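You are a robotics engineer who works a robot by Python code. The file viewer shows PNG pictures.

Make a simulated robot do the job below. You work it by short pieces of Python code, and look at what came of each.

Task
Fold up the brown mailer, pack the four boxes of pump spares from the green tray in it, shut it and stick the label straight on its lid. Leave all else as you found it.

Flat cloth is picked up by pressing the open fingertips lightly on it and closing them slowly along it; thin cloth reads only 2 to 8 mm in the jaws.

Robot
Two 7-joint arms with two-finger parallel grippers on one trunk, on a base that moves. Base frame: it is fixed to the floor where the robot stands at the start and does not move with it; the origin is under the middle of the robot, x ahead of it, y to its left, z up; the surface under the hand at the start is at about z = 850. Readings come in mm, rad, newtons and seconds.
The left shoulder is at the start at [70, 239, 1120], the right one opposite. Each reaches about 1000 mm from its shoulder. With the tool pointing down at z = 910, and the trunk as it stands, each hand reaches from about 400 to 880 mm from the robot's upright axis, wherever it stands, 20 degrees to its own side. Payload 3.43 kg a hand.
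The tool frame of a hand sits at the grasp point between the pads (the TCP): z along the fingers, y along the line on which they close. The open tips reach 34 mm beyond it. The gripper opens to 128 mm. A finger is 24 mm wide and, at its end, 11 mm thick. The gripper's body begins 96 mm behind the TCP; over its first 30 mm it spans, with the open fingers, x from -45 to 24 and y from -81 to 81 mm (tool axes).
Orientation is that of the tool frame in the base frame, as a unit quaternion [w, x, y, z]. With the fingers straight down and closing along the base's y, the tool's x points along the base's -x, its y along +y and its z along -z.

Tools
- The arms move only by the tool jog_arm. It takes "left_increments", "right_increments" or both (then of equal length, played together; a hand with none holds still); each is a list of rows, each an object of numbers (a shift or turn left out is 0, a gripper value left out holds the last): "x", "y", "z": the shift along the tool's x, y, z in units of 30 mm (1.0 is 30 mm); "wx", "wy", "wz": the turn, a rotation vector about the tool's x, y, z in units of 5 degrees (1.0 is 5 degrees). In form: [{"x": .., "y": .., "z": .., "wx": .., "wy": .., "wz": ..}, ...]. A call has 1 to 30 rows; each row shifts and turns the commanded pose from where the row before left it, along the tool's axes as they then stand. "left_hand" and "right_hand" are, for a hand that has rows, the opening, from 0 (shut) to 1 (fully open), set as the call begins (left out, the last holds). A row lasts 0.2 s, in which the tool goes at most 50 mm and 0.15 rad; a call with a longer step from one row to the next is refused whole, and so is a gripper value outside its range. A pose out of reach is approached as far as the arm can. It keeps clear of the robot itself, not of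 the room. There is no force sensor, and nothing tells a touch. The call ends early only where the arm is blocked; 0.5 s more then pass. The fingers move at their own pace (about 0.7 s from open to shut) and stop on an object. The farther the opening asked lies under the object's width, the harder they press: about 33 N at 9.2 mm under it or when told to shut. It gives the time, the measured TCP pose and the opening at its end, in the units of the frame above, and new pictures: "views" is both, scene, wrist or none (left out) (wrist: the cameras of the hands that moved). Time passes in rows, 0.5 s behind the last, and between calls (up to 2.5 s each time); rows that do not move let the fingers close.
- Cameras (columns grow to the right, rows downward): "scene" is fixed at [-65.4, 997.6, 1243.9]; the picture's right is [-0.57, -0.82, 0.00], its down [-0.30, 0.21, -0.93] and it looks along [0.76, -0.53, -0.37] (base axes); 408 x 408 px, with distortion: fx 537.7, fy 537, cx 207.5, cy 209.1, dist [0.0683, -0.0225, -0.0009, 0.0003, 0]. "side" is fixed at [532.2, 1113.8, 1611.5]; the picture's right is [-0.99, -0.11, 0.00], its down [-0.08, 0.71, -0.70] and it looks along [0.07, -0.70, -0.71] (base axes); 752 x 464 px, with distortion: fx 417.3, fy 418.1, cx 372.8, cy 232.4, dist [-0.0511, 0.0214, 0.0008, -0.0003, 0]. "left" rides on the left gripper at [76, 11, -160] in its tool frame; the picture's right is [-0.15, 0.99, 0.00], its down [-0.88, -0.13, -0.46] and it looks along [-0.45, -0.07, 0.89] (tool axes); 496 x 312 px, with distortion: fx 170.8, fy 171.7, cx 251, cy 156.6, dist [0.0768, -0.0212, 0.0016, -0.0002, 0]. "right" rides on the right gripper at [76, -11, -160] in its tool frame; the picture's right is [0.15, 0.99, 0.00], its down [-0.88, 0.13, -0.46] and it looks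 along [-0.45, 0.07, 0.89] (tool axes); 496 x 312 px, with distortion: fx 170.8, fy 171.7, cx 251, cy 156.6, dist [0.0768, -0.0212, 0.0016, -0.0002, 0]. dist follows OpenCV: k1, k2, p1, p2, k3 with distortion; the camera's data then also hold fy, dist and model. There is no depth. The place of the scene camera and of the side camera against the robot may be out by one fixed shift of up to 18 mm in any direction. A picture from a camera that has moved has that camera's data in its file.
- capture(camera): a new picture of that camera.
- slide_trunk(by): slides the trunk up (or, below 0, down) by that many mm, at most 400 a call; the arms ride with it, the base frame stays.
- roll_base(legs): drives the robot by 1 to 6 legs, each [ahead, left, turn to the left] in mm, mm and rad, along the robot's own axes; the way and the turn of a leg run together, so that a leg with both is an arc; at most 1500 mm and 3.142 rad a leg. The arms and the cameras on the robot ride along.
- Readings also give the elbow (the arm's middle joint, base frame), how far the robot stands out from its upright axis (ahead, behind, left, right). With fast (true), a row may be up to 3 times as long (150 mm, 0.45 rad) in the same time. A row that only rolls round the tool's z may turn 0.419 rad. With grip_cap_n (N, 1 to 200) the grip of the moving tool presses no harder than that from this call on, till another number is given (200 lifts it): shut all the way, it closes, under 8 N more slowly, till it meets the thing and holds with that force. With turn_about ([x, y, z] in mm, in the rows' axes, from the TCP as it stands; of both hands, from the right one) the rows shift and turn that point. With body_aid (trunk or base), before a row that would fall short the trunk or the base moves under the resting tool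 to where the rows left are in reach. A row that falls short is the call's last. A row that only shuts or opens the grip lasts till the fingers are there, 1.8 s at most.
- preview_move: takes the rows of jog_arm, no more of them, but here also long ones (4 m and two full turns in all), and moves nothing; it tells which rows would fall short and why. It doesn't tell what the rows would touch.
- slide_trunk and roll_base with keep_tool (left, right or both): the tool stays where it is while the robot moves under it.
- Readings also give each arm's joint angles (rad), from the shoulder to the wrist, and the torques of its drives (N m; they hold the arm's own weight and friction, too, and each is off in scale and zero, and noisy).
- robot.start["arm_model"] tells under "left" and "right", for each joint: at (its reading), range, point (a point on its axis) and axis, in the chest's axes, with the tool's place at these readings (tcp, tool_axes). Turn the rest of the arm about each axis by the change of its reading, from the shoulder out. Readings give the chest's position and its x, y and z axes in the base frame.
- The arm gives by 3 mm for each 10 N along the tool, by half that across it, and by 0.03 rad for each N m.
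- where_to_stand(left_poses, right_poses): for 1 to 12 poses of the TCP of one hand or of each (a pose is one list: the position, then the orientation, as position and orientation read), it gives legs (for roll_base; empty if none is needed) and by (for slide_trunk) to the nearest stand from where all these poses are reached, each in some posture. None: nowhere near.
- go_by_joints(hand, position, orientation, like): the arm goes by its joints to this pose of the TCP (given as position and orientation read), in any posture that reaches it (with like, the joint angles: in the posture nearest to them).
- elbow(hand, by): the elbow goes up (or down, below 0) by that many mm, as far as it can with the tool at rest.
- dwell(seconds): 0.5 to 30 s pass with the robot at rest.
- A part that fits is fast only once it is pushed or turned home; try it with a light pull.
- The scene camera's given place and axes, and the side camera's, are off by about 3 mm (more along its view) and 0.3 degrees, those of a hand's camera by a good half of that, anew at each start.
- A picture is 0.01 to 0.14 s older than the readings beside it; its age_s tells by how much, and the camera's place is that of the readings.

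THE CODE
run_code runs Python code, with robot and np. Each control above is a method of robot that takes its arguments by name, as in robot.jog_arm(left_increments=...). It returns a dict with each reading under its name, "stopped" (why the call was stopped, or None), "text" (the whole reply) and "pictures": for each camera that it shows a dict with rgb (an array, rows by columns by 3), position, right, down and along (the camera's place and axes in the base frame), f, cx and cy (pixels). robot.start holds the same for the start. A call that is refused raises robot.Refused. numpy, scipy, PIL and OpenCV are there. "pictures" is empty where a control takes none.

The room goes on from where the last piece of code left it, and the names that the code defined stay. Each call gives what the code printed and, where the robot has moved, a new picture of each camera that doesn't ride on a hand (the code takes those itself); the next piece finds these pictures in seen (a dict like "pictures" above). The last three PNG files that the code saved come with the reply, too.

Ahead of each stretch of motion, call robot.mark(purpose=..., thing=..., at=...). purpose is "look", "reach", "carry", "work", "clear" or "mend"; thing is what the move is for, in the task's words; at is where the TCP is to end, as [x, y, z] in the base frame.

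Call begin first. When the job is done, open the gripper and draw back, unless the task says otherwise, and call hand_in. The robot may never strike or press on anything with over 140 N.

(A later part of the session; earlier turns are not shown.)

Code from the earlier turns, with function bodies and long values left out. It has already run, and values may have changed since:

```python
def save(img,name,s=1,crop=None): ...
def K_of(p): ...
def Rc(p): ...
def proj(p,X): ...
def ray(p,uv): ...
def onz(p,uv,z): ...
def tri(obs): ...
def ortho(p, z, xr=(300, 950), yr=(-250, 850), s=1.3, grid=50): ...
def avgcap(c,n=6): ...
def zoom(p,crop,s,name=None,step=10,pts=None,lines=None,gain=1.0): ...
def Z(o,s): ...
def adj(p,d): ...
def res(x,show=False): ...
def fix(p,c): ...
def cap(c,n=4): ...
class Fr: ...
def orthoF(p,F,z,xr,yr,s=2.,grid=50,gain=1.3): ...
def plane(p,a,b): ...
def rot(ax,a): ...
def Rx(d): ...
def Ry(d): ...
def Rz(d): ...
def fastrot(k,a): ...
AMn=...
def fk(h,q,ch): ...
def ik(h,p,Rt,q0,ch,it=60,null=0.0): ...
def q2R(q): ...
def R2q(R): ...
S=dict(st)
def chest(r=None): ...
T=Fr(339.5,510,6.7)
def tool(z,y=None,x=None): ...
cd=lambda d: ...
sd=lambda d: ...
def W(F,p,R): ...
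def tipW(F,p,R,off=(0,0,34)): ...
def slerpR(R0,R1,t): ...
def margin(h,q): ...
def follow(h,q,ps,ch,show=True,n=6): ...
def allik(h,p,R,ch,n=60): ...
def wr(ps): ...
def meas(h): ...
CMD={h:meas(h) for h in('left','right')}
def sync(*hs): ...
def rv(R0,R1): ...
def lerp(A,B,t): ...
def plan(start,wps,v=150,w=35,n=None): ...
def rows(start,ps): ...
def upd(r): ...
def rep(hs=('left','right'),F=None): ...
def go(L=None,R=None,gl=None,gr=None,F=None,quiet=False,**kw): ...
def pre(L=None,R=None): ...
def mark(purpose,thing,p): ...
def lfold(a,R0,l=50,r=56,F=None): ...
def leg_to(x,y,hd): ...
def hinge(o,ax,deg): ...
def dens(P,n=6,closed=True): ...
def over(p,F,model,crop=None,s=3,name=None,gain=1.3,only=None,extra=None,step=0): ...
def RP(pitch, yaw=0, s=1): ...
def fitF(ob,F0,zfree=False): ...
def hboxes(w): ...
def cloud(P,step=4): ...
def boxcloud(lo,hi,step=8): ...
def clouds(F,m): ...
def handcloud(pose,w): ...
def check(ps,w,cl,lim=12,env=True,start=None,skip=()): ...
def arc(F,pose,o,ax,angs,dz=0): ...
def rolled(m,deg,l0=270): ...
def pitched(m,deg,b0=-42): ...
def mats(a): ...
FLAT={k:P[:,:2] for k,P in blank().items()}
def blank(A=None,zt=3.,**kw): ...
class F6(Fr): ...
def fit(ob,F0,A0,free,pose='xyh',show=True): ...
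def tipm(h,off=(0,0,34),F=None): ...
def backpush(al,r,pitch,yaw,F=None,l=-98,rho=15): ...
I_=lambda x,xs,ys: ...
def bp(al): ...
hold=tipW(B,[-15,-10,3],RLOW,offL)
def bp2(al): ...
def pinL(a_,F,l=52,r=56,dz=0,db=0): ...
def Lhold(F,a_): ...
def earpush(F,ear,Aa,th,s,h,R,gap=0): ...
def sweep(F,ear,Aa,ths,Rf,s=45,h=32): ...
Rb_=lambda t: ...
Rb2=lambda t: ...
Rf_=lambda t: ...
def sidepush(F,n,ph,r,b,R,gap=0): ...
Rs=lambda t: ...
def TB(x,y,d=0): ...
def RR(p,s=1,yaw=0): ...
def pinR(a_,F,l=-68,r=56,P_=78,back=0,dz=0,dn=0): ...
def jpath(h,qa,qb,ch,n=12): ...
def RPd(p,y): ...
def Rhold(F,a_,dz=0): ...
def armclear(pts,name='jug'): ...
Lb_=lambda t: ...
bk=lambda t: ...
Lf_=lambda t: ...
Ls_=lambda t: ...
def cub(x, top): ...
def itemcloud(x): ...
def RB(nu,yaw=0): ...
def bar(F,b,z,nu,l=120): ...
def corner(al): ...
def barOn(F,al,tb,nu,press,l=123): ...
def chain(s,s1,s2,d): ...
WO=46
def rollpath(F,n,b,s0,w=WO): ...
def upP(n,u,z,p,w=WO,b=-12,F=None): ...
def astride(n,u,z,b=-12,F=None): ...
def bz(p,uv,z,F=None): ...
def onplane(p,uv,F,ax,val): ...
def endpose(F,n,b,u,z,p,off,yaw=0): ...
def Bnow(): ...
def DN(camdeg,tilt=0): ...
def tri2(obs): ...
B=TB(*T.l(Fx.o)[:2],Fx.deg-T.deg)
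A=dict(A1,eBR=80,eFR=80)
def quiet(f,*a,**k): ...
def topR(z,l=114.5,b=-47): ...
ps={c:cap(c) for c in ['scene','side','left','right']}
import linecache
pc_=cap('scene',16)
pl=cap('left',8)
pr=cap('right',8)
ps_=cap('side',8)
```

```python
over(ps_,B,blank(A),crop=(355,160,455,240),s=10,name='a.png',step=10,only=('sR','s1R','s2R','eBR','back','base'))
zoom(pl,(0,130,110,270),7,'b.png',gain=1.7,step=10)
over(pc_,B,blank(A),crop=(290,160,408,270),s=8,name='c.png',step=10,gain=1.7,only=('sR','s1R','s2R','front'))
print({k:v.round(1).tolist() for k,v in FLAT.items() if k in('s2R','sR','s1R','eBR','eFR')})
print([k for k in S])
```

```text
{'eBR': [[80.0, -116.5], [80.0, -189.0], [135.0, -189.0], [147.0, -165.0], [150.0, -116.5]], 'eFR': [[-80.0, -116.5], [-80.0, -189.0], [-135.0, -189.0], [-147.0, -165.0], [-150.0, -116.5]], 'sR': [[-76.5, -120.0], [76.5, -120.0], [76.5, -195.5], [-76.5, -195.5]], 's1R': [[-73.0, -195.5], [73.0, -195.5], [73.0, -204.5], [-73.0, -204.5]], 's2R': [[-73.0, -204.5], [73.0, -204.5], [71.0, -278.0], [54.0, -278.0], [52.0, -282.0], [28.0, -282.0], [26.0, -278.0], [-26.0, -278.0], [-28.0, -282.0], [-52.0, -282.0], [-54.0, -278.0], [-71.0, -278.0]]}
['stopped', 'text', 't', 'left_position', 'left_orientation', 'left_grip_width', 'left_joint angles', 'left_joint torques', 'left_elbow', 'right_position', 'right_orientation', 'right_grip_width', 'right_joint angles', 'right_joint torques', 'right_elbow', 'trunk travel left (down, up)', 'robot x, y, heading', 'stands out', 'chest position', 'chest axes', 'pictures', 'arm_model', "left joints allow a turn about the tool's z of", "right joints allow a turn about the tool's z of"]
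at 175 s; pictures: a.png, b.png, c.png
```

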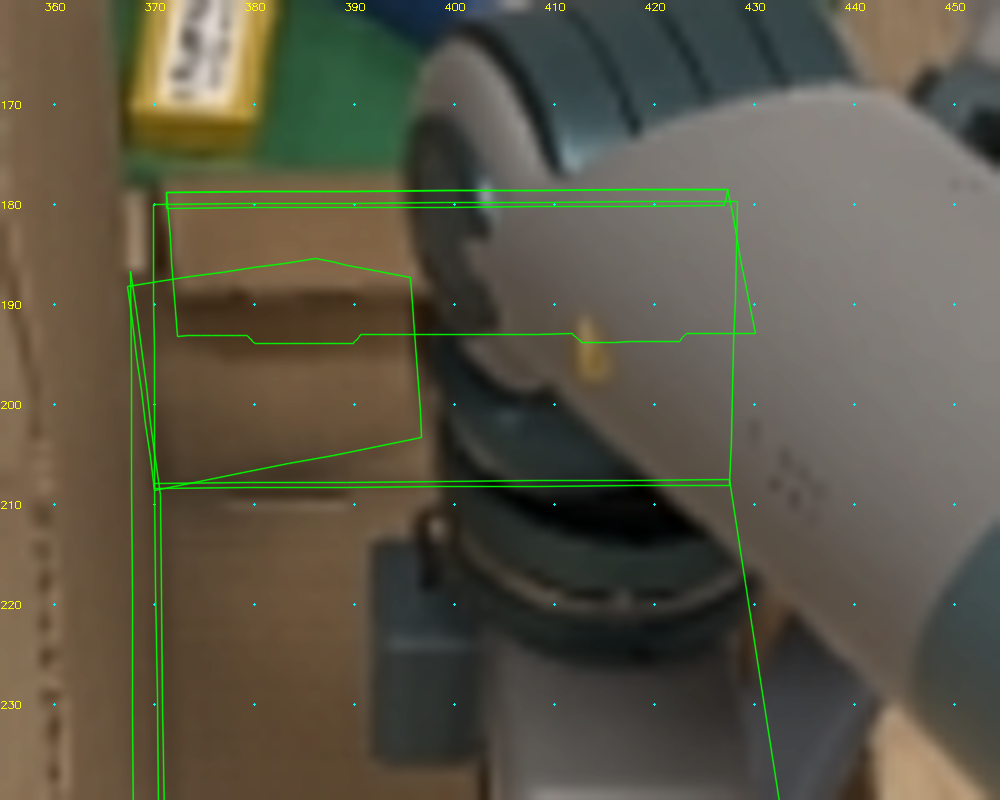

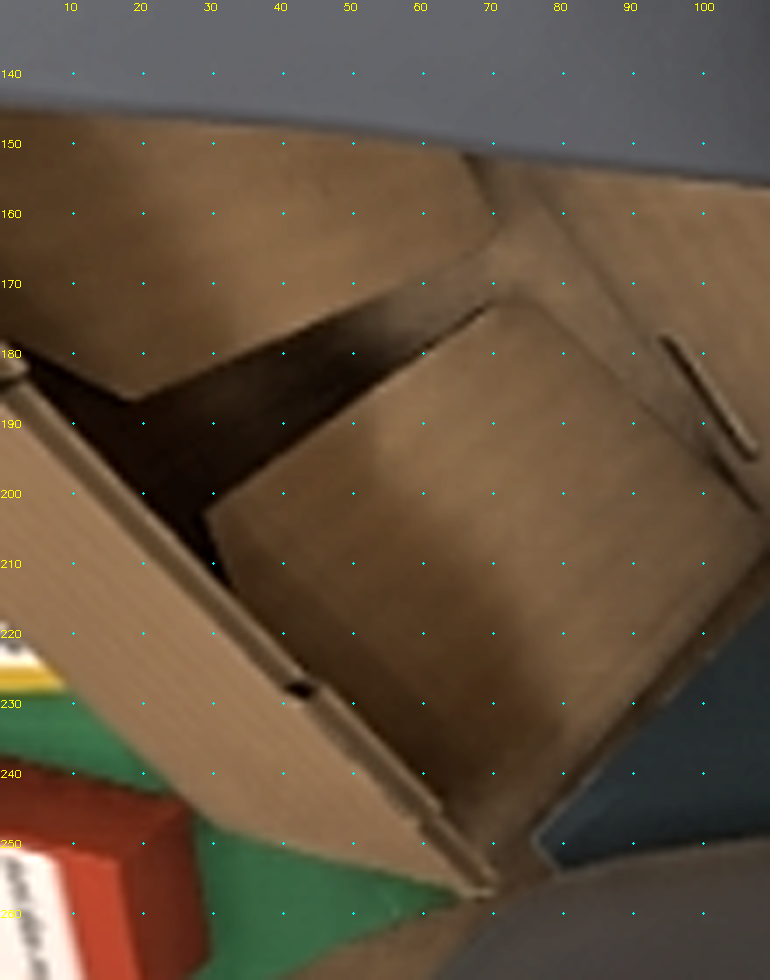

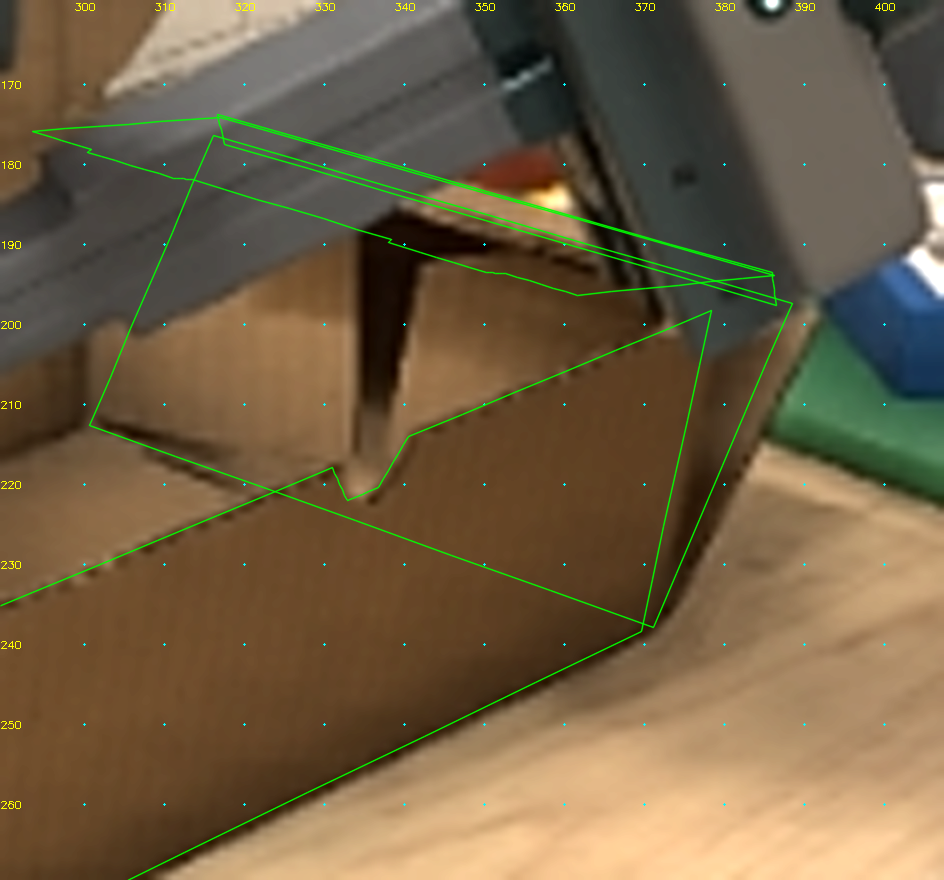

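```python
ob=[(pl,np.array([66.5,257.5]),'s2R',(71,-278,0)),(pl,np.array([59.5,247.]),'s2R',(54,-278,0)),(pl,np.array([30,248.]),'s2R',(73,-204.5,0)),
(ps_,np.array([372,188.6]),'s2R',(71,-278,0)),(ps_,np.array([370.8,177.2]),'s2R',(73,-204.5,0)),(pc_,np.array([391.5,198.5]),'sR',(-76.5,-195.5,0)),
(pl,np.array([29,202.5]),'eBR',(147,-165,3)),(pl,np.array([72,171.5]),'eBR',(150,-116.5,3)),(pl,np.array([19,186.8]),'eFR',(-147,-165,3)),(pl,np.array([71,163]),'eFR',(-150,-116.5,3))]
F_,A1=fit(ob,B,A,['sR','s1R','s2R','eBR','eFR'],pose='')
for k in ['sR','s1R','s2R','eBR','eFR']: A[k]=A1[k]
s,s1,s2=A['sR'],A['s1R'],A['s2R']
print([chain(s,s1,s2,d).round(1) for d in(0,20,40,60,77)])
ch=chest(); qr=np.array(S['right_joint angles'])
def lowP(s,d,p,b=-10):  # lower fingertip on the outer wall
    u=-(d*cd(s)+1.8*sd(s)); z=1.5+d*sd(s)-1.8*cd(s); return endpose(B,'R',b,u,z,p,(0,-WO/2,34))
cl=clouds(B,blank(A)); Lc_=handcloud(meas('left'),9); cl['L']=Lc_
p0=lowP(s,58,26); ppre=(p0[0]+B.R@[0,-30,6],p0[1])
for P in (ppre,p0): check([P],WO,cl,lim=25)
wp=[(tipW(B,(-45,-60,135),RR(27,1,-15),off=(0,-WO/2-11,34)),dict(v=200,w=40,r=30)),(tipW(B,(-22,-195,118),RR(26,1,-2),off=(0,-WO/2-11,34)),dict(v=200,w=40,r=25)),((ppre[0]+B.R@[0,-14,2],ppre[1]),dict(v=140,r=10)),(ppre,dict(v=80))]
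trR=plan(CMD['right'],wp); print(len(trR))
out=check(trR,WO,cl,lim=25)
o_=follow('right',qr,[w_[0] for w_ in wp]+[p0],ch)
```

```text
F6(T [ 172.3 -116.3    0. ], yaw 0.02, pitch 0.00, roll 0.00) {'sR': 49.4, 's1R': 54.7, 's2R': 59.7, 'eBR': 68.5, 'eFR': 112.8} res [  2.2   0.8   0.4   0.5   0.4   2.2  27.1  81.8  26.3 129.2]
[array([-47.4,  69. ]), array([-28.2,  74.5]), array([-9. , 80.1]), array([10.2, 85.7]), array([26.5, 90.5])]
close: {'tip-/sR': (23.1, 0), 'tip+/s1R': (24.8, 0), 'tip-/s1R': (22.9, 0)}
close: {'rail/blue': (21.9, 0), 'tip+/eBR': (23.2, 0), 'tip-/eBR': (20.3, 0), 'tip-/sR': (3.8, 0), 'tip-/s1R': (8.9, 0), 'tip+/s2R': (11.1, 0), 'tip-/s2R': (16.3, 0)}
13
close: {'tip-/front': (23.9, 0.5), 'tip+/L': (-1.1, 1.5), 'fin+/L': (5.4, 1), 'tip-/sR': (23.1, 12), 'tip+/s1R': (24.8, 12), 'tip-/s1R': (22.9, 12)}
  right 0.0 0.44 [ 1.49  0.81 -2.13  1.99  0.83  0.06  1.97] elbow [ -41. -659.  466.]
  right 0.0 0.17 [ 1.61  0.87 -2.35  1.62  0.16  0.71  2.5 ] elbow [ -61. -681.  497.]
  right 0.0 0.25 [ 1.36  0.82 -2.17  1.38  0.03  0.83  2.5 ] elbow [ -55. -664.  425.]
  right 0.0 0.41 [ 1.33  0.82 -2.12  1.4  -0.    0.8   2.53] elbow [ -54. -662.  418.]
  right 0.0 0.44 [ 1.32  0.78 -2.12  1.42  0.01  0.74  2.53] elbow [ -44. -649.  411.]
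at 175 s; pictures: none, as the robot has not moved
```

```python
ob=ob[:6]+[(pl,np.array([29,202.5]),'eBR',(135,-189,3)),(pl,np.array([72,171.5]),'eBR',(80,-189,3)),(pl,np.array([19,186.8]),'eFR',(-135,-189,3)),(pl,np.array([71,163]),'eFR',(-80,-189,3))]
A['eBR']=A['eFR']=80
F_,A1=fit(ob,B,A,['sR','s1R','s2R','eBR','eFR'],pose='')
for k in ['sR','s1R','s2R','eBR','eFR']: A[k]=A1[k]
s,s1,s2=A['sR'],A['s1R'],A['s2R']
print([chain(s,s1,s2,d).round(1) for d in(0,20,40,60,77)])
cl=clouds(B,blank(A)); cl['L']=Lc_
p0=lowP(s,58,26); ppre=(p0[0]+B.R@[0,-12,0],p0[1])
lo=(0,-WO/2-11,34)
wp=[(tipW(B,(-66,20,104),RR(27,1,-28),off=lo),dict(v=170,w=40,r=30)),(tipW(B,(-42,-105,112),RR(26,1,-8),off=lo),dict(v=200,w=40,r=25)),(tipW(B,(-20,-205,92),RR(26,1,-1),off=lo),dict(v=200,w=40,r=25)),((ppre[0]+B.R@[0,-22,4],ppre[1]),dict(v=140,r=10)),(ppre,dict(v=90))]
trR=plan(CMD['right'],wp); print(len(trR))
out=check(trR,WO,cl,lim=25)
o_=follow('right',qr,[w_[0] for w_ in wp]+[p0],ch)
pre(R=trR)
```

```text
F6(T [ 172.3 -116.3    0. ], yaw 0.02, pitch 0.00, roll 0.00) {'sR': 49.4, 's1R': 54.7, 's2R': 59.7, 'eBR': 82.2, 'eFR': 85.4} res [2.2 0.8 0.4 0.5 0.4 2.2 1.  1.3 0.6 1.2]
[array([-47.4,  69. ]), array([-28.2,  74.5]), array([-9. , 80.1]), array([10.2, 85.7]), array([26.5, 90.5])]
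13
close: {'tip-/front': (18.0, 0.5), 'tip+/L': (2.9, 0.5), 'fin+/L': (13.5, 0.5), 'tip-/s2R': (21.5, 12), 'tip-/sR': (12.5, 12), 'tip+/s1R': (21.1, 11), 'tip-/s1R': (14.2, 12), 'tip+/s2R': (14.5, 12), 'rail/blue': (21.9, 12)}
  right 0.0 0.4 [ 0.84  0.7  -1.43  2.11  0.41 -0.54  2.16] elbow [ -91. -620.  280.]
  right 0.0 0.17 [ 1.62  0.77 -2.39  1.83  0.61  0.39  2.15] elbow [ -30. -650.  499.]
  right 0.0 0.18 [ 1.52  0.87 -2.28  1.54  0.09  0.76  2.51] elbow [ -61. -680.  471.]
  right 0.0 0.31 [ 1.34  0.81 -2.15  1.39  0.02  0.81  2.51] elbow [ -53. -661.  419.]
  right 0.0 0.43 [ 1.32  0.79 -2.12  1.4   0.01  0.77  2.53] elbow [ -48. -653.  412.]
  right 0.0 0.45 [ 1.32  0.78 -2.12  1.42  0.01  0.74  2.53] elbow [ -44. -649.  411.]
preview: every row is in reach
at 175 s; pictures: scene, side
```

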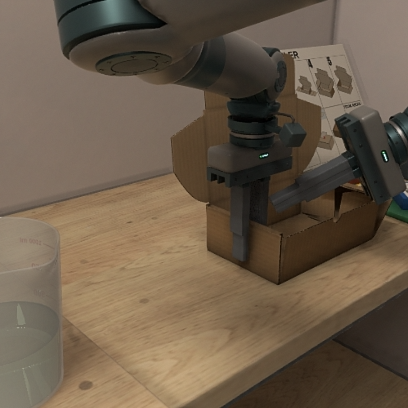

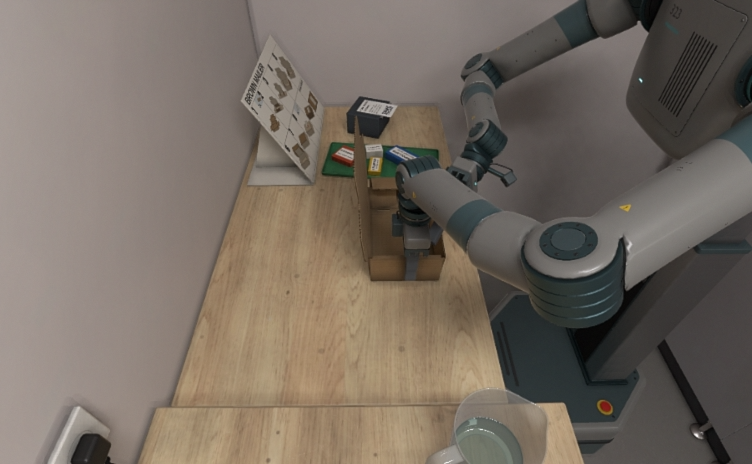

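```python
wp[0]=(tipW(B,(-64,20,89),RR(27,1,-28),off=lo),dict(v=170,w=40,r=30))
trR=plan(CMD['right'],wp); print(len(trR))
out=check([meas('right')]+trR,WO,cl,lim=25)
assert min(v_[0] for v_ in out.values())>4
mark('reach','right inner wall of the brown mailer',ppre)
hold=astride('L',2.3,22,-11.5)
go(L=plan(CMD['left'],[hold],n=2),R=trR,gl=0,gr=WO/128,F=B)
pc_=cap('scene',8); pl=cap('left',8); pr=cap('right',8); ps_=cap('side',8)
over(pc_,B,blank(A),crop=(290,140,408,270),s=7,name='a.png',gain=1.7,only=('sR','s1R','s2R','front'))
over(pr,B,blank(A),crop=(130,20,400,220),s=4,name='b.png',gain=1.6)
over(pl,B,blank(A),crop=(0,60,290,290),s=4,name='c.png',gain=1.7)
```

```text
12
close: {'tip-/front': (13.9, 2), 'fin-/front': (19.1, 0.5), 'tip-/eFL': (24.3, 0.5), 'tip-/s1L': (20.5, 0.5), 'tip-/s2L': (21.3, 0.5), 'tip+/L': (3.8, 0.5), 'fin+/L': (12.5, 0.5), 'tip-/s2R': (19.9, 5.5), 'tip-/sR': (12.5, 12), 'tip-/s1R': (14.2, 12), 'rail/blue': (21.9, 12), 'tip+/s1R': (21.0, 11), 'tip+/s2R': (14.5, 12)}
Traceback (most recent call last):
  File "code136", line 4, in <module>
    assert min(v_[0] for v_ in out.values())>4
           ^^^^^^^^^^^^^^^^^^^^^^^^^^^^^^^^^^^
AssertionError
at 175 s; pictures: none, as the robot has not moved
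```

```python
pst=(ppre[0]+B.R@[0,-30,10],ppre[1])
lo=(0,-11,34)
wp=[(tipW(B,(-60,20,106),RR(27,1,-28),off=lo),dict(v=170,w=40,r=30)),(tipW(B,(-36,-105,114),RR(26,1,-8),off=lo),dict(v=210,w=40,r=25)),(tipW(B,(-16,-185,98),RR(26,1,-1),off=lo),dict(v=200,w=40,r=25)),(pst,dict(v=130))]
trR=plan(CMD['right'],wp); print(len(trR))
out=check([meas('right')]+trR,0,cl,lim=25); check([pst],WO,cl,lim=25)
assert min(v_[0] for v_ in out.values())>8
mark('reach','right inner wall of the brown mailer',p0)
hold=astride('L',2.3,22,-11.5)
go(L=plan(CMD['left'],[hold],n=2),R=trR,gl=0,gr=0,F=B)
pc_=cap('scene',8); pl=cap('left',8); pr=cap('right',8); ps_=cap('side',8)
over(pc_,B,blank(A),crop=(290,140,408,270),s=7,name='a.png',gain=1.7,only=('sR','s1R','s2R','front'))
over(pr,B,blank(A),crop=(130,20,400,220),s=4,name='b.png',gain=1.6)
over(pl,B,blank(A),crop=(0,60,290,290),s=4,name='c.png',gain=1.7)
```

```text
11
close: {'tip+/L': (16.3, 0.5), 'fin+/L': (22.1, 0.5), 'tip-/L': (19.0, 0.5), 'tip-/s2R': (24.6, 6.5)}
close: {}
t 178.5 rows 11
left tcp [ -9.2 115.9  56. ] dev [ 2.3 -1.8  0. ] [-0.  -0.2 -0.1] grip 8.8 q [ 1.27  0.51 -1.72  1.66  1.26 -1.31  1.22] elbow [ 15. 291. 391.]
right tcp [  -5.6 -220.7   89.8] dev [ 4.4  0.9 -0.1] [ 0.1  0.2 -0.1] grip 0.0 q [ 1.4   0.81 -2.23  1.39  0.1   0.83  2.46] elbow [ -52. -656.  437.]
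at 179 s; pictures: scene, side, a.png, b.png, c.png
```

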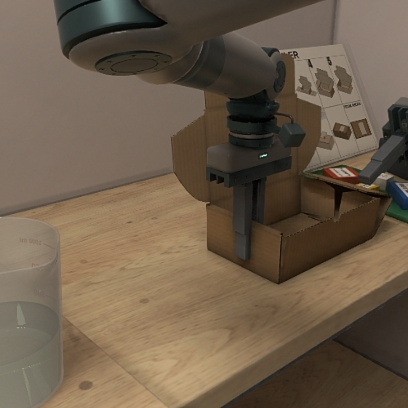

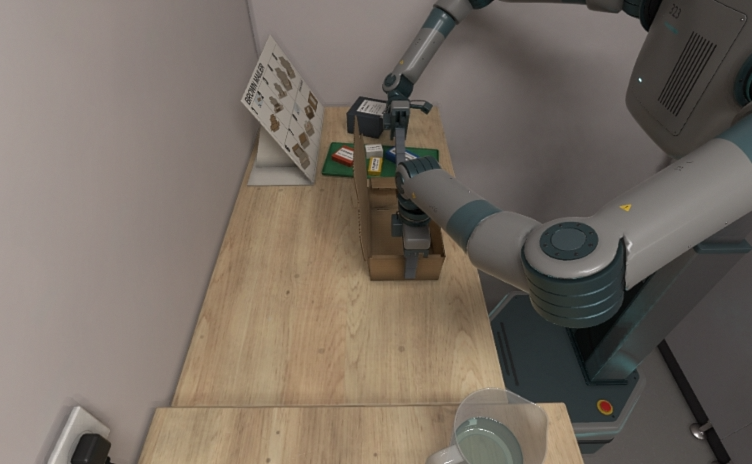

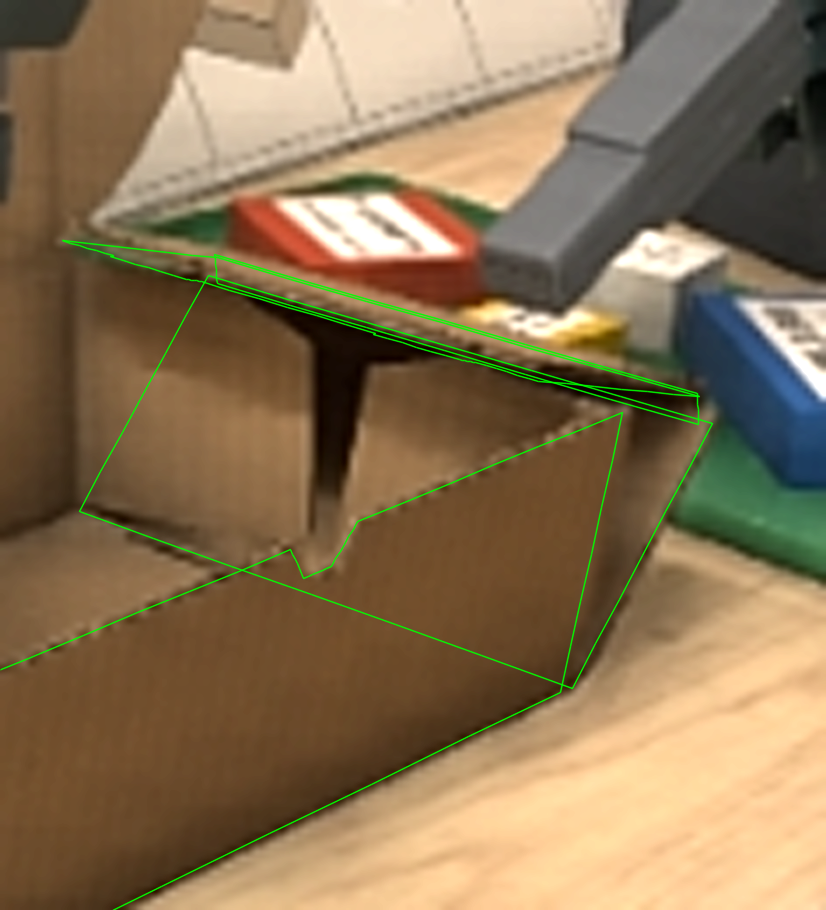

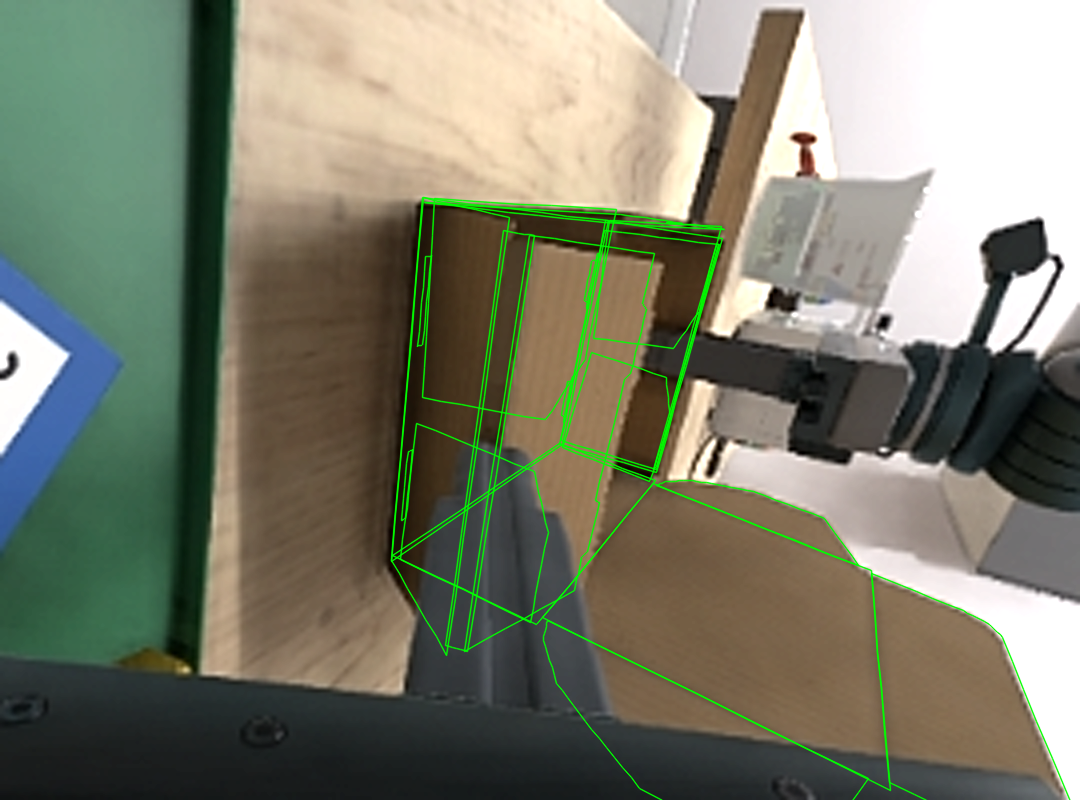

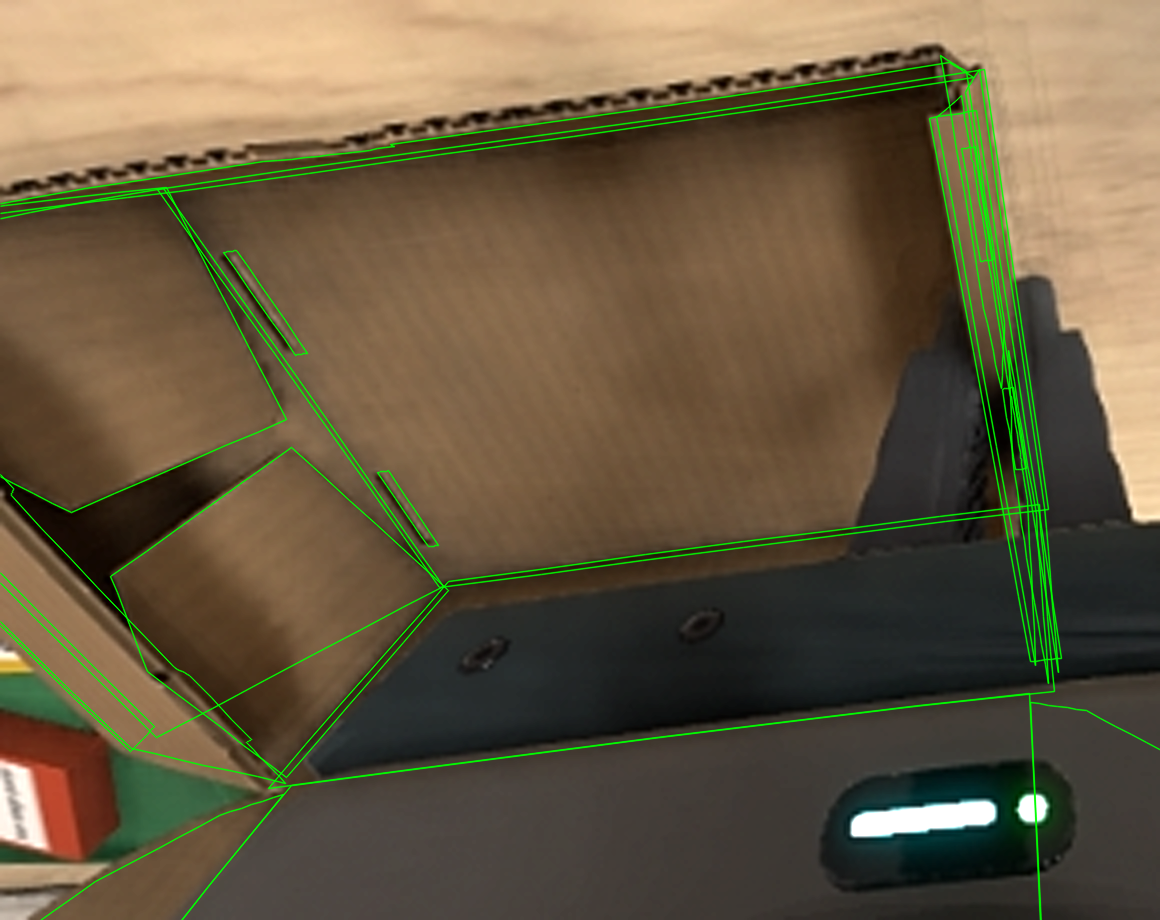

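```python
path=[(ppre,dict(v=70,w=25)),(p0,dict(v=70,w=25)),(lowP(66,56,28),dict(v=65,w=25)),(lowP(80,52,34),dict(v=60,w=25)),
(upP('R',26,80,40,b=-10),dict(v=50,w=25)),(upP('R',27,72,42,b=-10),dict(v=45,w=25)),(upP('R',29,61,49,b=-10),dict(v=40,w=25)),(upP('R',33.5,50.5,61,b=-9),dict(v=40,w=25)),(upP('R',36.5,38.5,77,b=-8),dict(v=40,w=25)),(upP('R',35.5,26.5,90,b=-7),dict(v=40,w=25))]
trR=[CMD['right']]+plan(CMD['right'],path); print(len(trR))
cl2={k:v_ for k,v_ in clouds(B,blank(A)).items() if k in('front','back','lid','wR','base','tuck')}; cl2['L']=Lc_
out=check(trR,WO,cl2,lim=20)
assert min([v_[0] for v_ in out.values()]+[99])>8 and len(trR)<=32
o_=follow('right',np.array(S['right_joint angles']),[w_[0] for w_ in path],chest())
mark('work','right inner wall of the brown mailer',trR[-1])
go(R=trR,gr=WO/128,F=B); rep(('left',),B)
pc_=cap('scene',8); pl=cap('left',8); pr=cap('right',8); ps_=cap('side',8)
zoom(pc_,(290,140,408,270),7,'a.png',gain=1.7,step=0)
zoom(pr,(150,20,400,220),4,'b.png',gain=1.6,step=0)
zoom(pl,(0,60,290,290),4,'c.png',gain=1.7,step=0)
```

```text
20
close: {}
  right 0.0 0.36 [ 1.33  0.78 -2.14  1.4   0.03  0.76  2.51] elbow [ -45. -653.  415.]
  right 0.0 0.43 [ 1.33  0.77 -2.13  1.42  0.02  0.74  2.53] elbow [ -43. -649.  412.]
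  right 0.0 0.4 [ 1.38  0.75 -2.16  1.47  0.01  0.67  2.56] elbow [ -34. -644.  426.]
  right 0.0 0.29 [ 1.48  0.7  -2.27  1.54  0.    0.55  2.63] elbow [ -14. -627.  456.]
  right 0.0 0.19 [ 1.56  0.63 -2.38  1.58  0.01  0.45  2.68] elbow [   5. -604.  481.]
  right 0.0 0.15 [ 1.58  0.6  -2.41  1.58  0.02  0.42  2.69] elbow [  11. -595.  486.]
  right 0.0 0.03 [ 1.66  0.51 -2.53  1.62  0.03  0.34  2.76] elbow [  30. -563.  516.]
  right 135.1 0.02 [ 1.79  0.33 -2.55  1.68 -0.08  0.23  2.98] elbow [  53. -494.  571.]
  right 355.2 0.02 [ 1.98  0.02 -2.55  1.79  0.16  0.18  2.98] elbow [  50. -362.  655.]
  right 483.7 0.02 [ 2.09 -0.25 -2.55  1.85  0.33  0.21  2.98] elbow [  17. -249.  689.]
t 182.1 rows 20
right tcp [  -5.9 -123.6   67.8] dev [  1.1 -16.1   7.3] [34.9  0.2  0.2] grip 46.0 q [ 1.7   0.45 -2.57  1.64 -0.18  0.29  3.  ] elbow [  38. -537.  533.]
left tcp [ -8.9 117.7  55.7] dev [ 2.6  0.  -0.3] [-0.  -0.3  0.3] grip 8.8 q [ 1.27  0.51 -1.72  1.66  1.27 -1.3   1.22] elbow [ 17. 294. 389.]
at 182 s; pictures: scene, side, a.png, b.png, c.png
```

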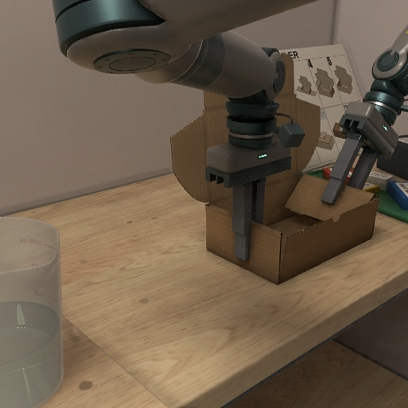

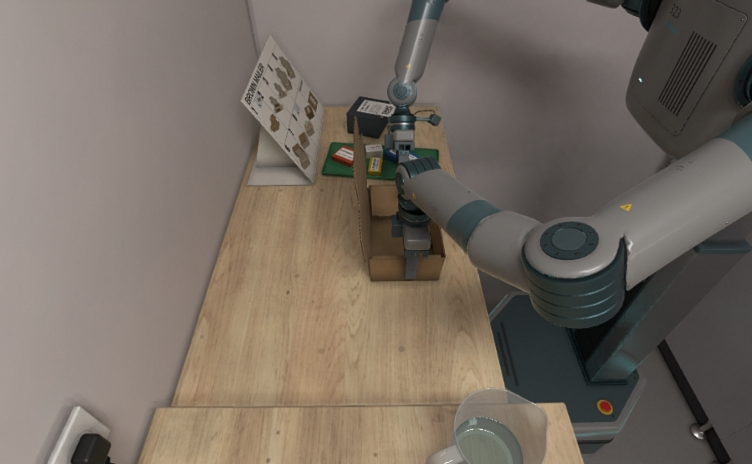

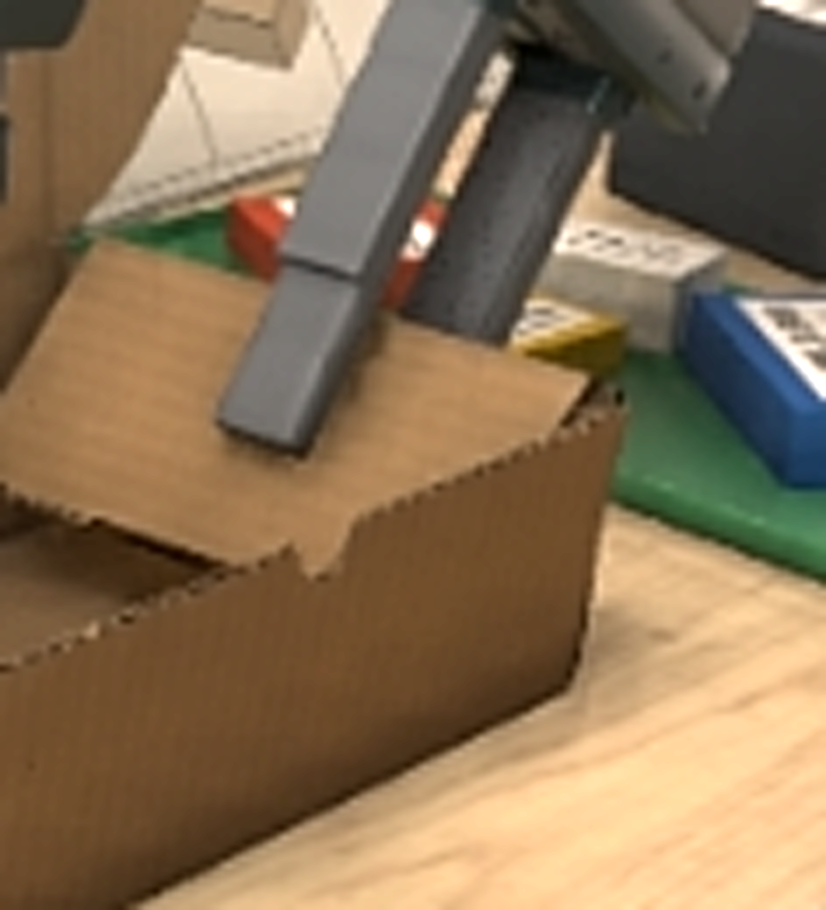

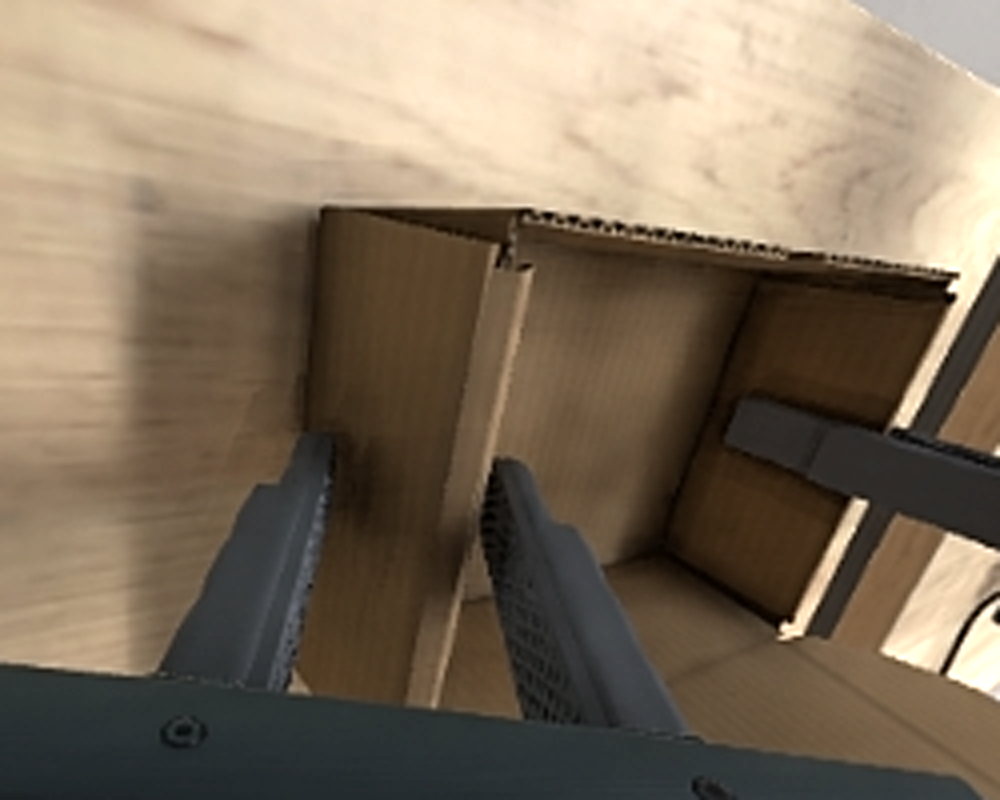

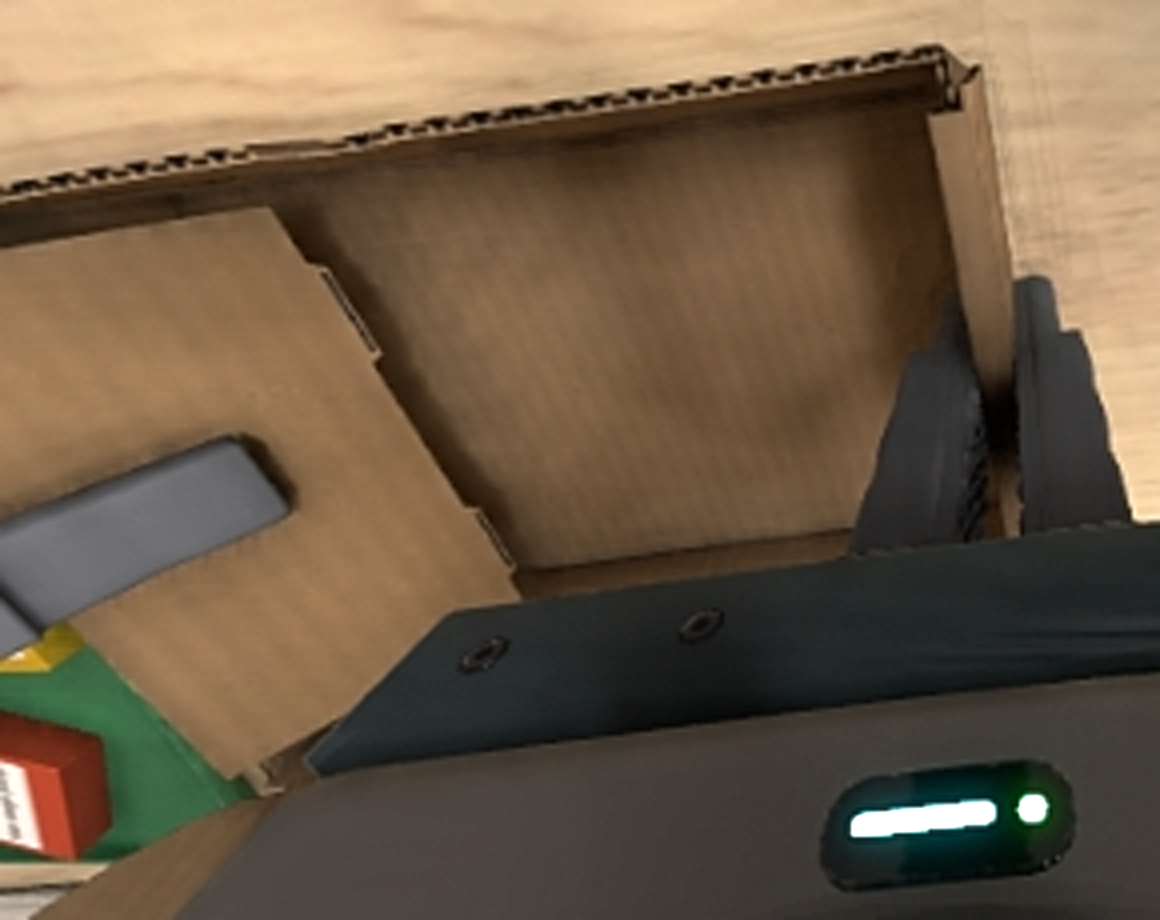

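```python
print(S['text'][:600] if 'text' in S else '')
ch=chest(); qr=np.array(S['right_joint angles']); Pm=meas('right')
print(AMn['right']['rng'].round(2).tolist())
print('upper tip',tipm('right',(0,23,34)),'lower',tipm('right',(0,-23,34)))
for nm,P in (('now',Pm),('end',astride('R',2.5,27,-7))):
    print(nm)
    sol=allik('right',*P,ch,n=80); sol.sort(key=lambda t:T.l(t[2][3])[2])
    for m_,q,pts in sol[::2]: print(round(m_,2),q.round(2),T.l(pts[3]).round(0))
```

```text
t: 0.0
left_position: [395.0, 518.3, 1086.4]
left_orientation: [-0.001, 0.0, 1.0, 0.0]
left_grip_width: 127.8
left_joint angles: [0.145, 1.923, 0.15, 2.014, 2.014, -1.677, 0.469]
left_joint torques: [7.48, 22.1, 8.45, -2.59, 0.5, 0.14, 0.23]
left_elbow: [82.0, 640.6, 1274.5]
right_position: [690.0, 97.4, 1082.9]
right_orientation: [-0.001, 0.0, 1.0, -0.001]
right_grip_width: 127.9
right_joint angles: [1.838, -0.119, -1.445, 0.82, -1.438, 1.815, -2.168]
right_joint torques: [23.51, 4.53, 6.16, -2.36, 0.03, -0.29, 0.1]
right_elbow: [475.3, -155.1, 1235.2]
trunk travel left (down, up): [-600.0, 3
[[-1.15, 2.97], [-0.4, 2.57], [-2.57, 2.57], [0.03, 2.51], [-2.86, 2.86], [-2.01, 2.01], [-3.0, 3.0]]
upper tip [ -6.1 -85.3  53.1] lower [  -6.  -123.    26.8]
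now
0.05 [ 0.43  0.02 -0.01  1.63  0.69 -1.96  0.29] [-146. -376.  134.]
0.17 [ 0.44  0.16 -0.17  1.63  0.86 -1.84  0.42] [-144. -429.  140.]
0.18 [ 0.44  0.17 -0.2   1.63  0.88 -1.83  0.44] [-143. -436.  142.]
0.23 [ 0.46  0.22 -0.26  1.63  0.94 -1.77  0.48] [-141. -455.  147.]
0.29 [ 0.47  0.28 -0.33  1.63 -2.15  1.72 -2.62] [-137. -475.  154.]
0.36 [ 0.5   0.34 -0.41  1.63 -2.08  1.65 -2.58] [-133. -497.  165.]
0.51 [ 0.59  0.48 -0.65  1.63 -1.93  1.46 -2.5 ] [-116. -548.  200.]
0.59 [ 0.62  0.51 -0.71  1.63  1.25 -1.41  0.66] [-111. -560.  211.]
0.54 [ 0.64  0.54 -0.77  1.63 -1.86  1.37 -2.46] [-107. -568.  220.]
0.58 [ 0.78  0.63 -1.02  1.63 -1.74  1.19 -2.42] [ -86. -599.  264.]
0.6 [ 0.87  0.66 -1.16  1.63 -1.67  1.1  -2.41] [ -75. -609.  289.]
0.6 [ 0.89  0.67 -1.19  1.63 -1.66  1.08 -2.4 ] [ -72. -612.  295.]
0.66 [ 1.34  0.68 -1.91  1.63  1.86 -0.64  0.68] [ -13. -614.  418.]
0.49 [ 1.44  0.64 -2.07  1.63  2.   -0.54  0.61] [   1. -604.  447.]
0.26 [ 1.57  0.57 -2.3   1.63  2.3  -0.4   0.41] [  21. -580.  487.]
0.02 [ 1.68  0.46 -2.53  1.63  2.84 -0.3  -0.02] [  39. -543.  525.]
end
0.02 [ 0.64  0.21 -0.68  1.63  0.58 -1.99  0.75] [ -80. -438.  186.]
0.05 [ 0.67  0.25 -0.74  1.63  0.65 -1.95  0.8 ] [ -73. -451.  195.]
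0.1 [ 0.71  0.28 -0.82  1.63  0.72 -1.91  0.86] [ -64. -466.  208.]
0.12 [ 0.74  0.31 -0.86  1.63  0.76 -1.88  0.89] [ -59. -474.  216.]
0.14 [ 0.75  0.32 -0.89  1.63  0.78 -1.87  0.91] [ -55. -479.  221.]
0.3 [ 0.91  0.41 -1.15  1.63  0.97 -1.7   1.05] [ -26. -511.  270.]
0.3 [ 0.91  0.41 -1.15  1.63 -2.17  1.7  -2.1 ] [ -26. -511.  270.]
0.34 [ 0.94  0.42 -1.2   1.63  1.   -1.67  1.07] [ -21. -516.  281.]
0.39 [ 0.99  0.44 -1.28  1.63  1.05 -1.62  1.1 ] [ -13. -521.  296.]
0.44 [ 1.04  0.45 -1.36  1.63 -2.05  1.57 -2.01] [  -5. -526.  314.]
0.51 [ 1.1   0.46 -1.46  1.63  1.15 -1.5   1.16] [   4. -529.  334.]
0.56 [ 1.16  0.46 -1.54  1.63  1.19 -1.45  1.18] [  12. -530.  351.]
0.65 [ 1.24  0.46 -1.67  1.63  1.25 -1.36  1.22] [  23. -530.  378.]
0.72 [ 1.3   0.45 -1.76  1.63 -1.84  1.29 -1.9 ] [  30. -527.  398.]
0.39 [ 1.57  0.35 -2.18  1.63 -1.62  0.97 -1.85] [  59. -491.  489.]
0.02 [ 1.76  0.16 -2.55  1.63  1.8  -0.64  1.25] [  70. -420.  563.]
at 182 s; pictures: none, as the robot has not moved
```

```python
W2=52
def lowQ(s,d,p,b=-10,w=W2):
    u=-(d*cd(s)+1.8*sd(s)); z=1.5+d*sd(s)-1.8*cd(s); return endpose(B,'R',b,u,z,p,(0,-w/2,34))
for p_ in (35,42):
    P=lowQ(50,58,p_); print(p_,'upper',B.l(P[0]+P[1]@[0,W2/2,34]).round(1))
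    sol=[x for x in allik('right',*P,ch,n=90) if x[1][5]<0]; sol.sort(key=lambda t:T.l(t[2][3])[2])
    for m_,q,pts in sol[::2]: print(round(m_,2),q.round(2),T.l(pts[3]).round(0))
```

```text
35 upper [ -10.  -128.8   87.4]
0.09 [ 0.4   0.12  0.15  1.52  1.08 -1.91  0.21] [-159. -424.  131.]
0.15 [ 0.39  0.17  0.09  1.52  1.14 -1.86  0.24] [-162. -442.  133.]
0.32 [ 0.39  0.31 -0.1   1.52  1.31 -1.69  0.31] [-167. -498.  145.]
0.35 [ 0.4   0.34 -0.13  1.52  1.33 -1.66  0.31] [-167. -506.  148.]
0.81 [ 0.57  0.68 -0.71  1.52  1.73 -1.19  0.33] [-146. -620.  230.]
0.95 [ 0.72  0.77 -1.    1.52  1.91 -1.02  0.28] [-126. -648.  276.]
0.82 [ 0.83  0.81 -1.2   1.52  2.04 -0.91  0.23] [-112. -659.  305.]
0.31 [ 1.23  0.83 -1.84  1.52  2.56 -0.66 -0.09] [ -62. -664.  396.]
0.02 [ 1.39 -0.38  2.12  1.52 -1.12 -1.87 -1.3 ] [  46. -236.  421.]
0.02 [ 1.37  0.79 -2.09  1.52  2.84 -0.6  -0.3 ] [ -41. -653.  430.]
0.02 [ 1.37  0.79 -2.09  1.52  2.84 -0.6  -0.3 ] [ -41. -653.  430.]
0.11 [ 1.52 -0.29  2.36  1.52 -1.3  -1.7  -1.36] [  62. -269.  464.]
0.02 [ 1.58  0.65 -2.49  1.52 -2.84 -0.6  -0.76] [  -1. -613.  486.]
0.02 [ 1.58  0.65 -2.49  1.52 -2.84 -0.6  -0.76] [  -1. -613.  486.]
0.04 [ 1.58  0.65 -2.5   1.52 -2.82 -0.6  -0.77] [   1. -612.  488.]
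0.05 [ 1.59  0.64 -2.51  1.52 -2.81 -0.6  -0.79] [   2. -610.  489.]
42 upper [ -10.  -123.9   83.4]
0.03 [ 0.41  0.07  0.15  1.59  0.93 -1.98  0.23] [-152. -404.  132.]
0.46 [ 0.45  0.45 -0.33  1.59  1.35 -1.55  0.43] [-156. -545.  172.]
0.64 [ 0.52  0.58 -0.55  1.59  1.49 -1.36  0.46] [-146. -590.  206.]
0.8 [ 0.62  0.68 -0.77  1.59  1.61 -1.2   0.46] [-134. -622.  241.]
0.93 [ 0.85  0.8  -1.18  1.59  1.84 -0.95  0.42] [-105. -655.  309.]
0.72 [ 1.15  0.83 -1.66  1.59  2.14 -0.71  0.28] [ -70. -664.  379.]
0.63 [ 1.22  0.83 -1.77  1.59  2.23 -0.66  0.22] [ -61. -662.  396.]
0.02 [ 1.52  0.72 -2.27  1.59  2.84 -0.49 -0.22] [ -17. -634.  471.]
0.02 [ 1.53 -0.38  2.29  1.59 -1.26 -1.65 -1.33] [  53. -233.  472.]
0.02 [ 1.53 -0.38  2.29  1.59 -1.26 -1.65 -1.33] [  53. -233.  472.]
0.06 [ 1.57 -0.34  2.37  1.59 -1.32 -1.58 -1.35] [  58. -247.  487.]
at 182 s; pictures: none, as the robot has not moved
```

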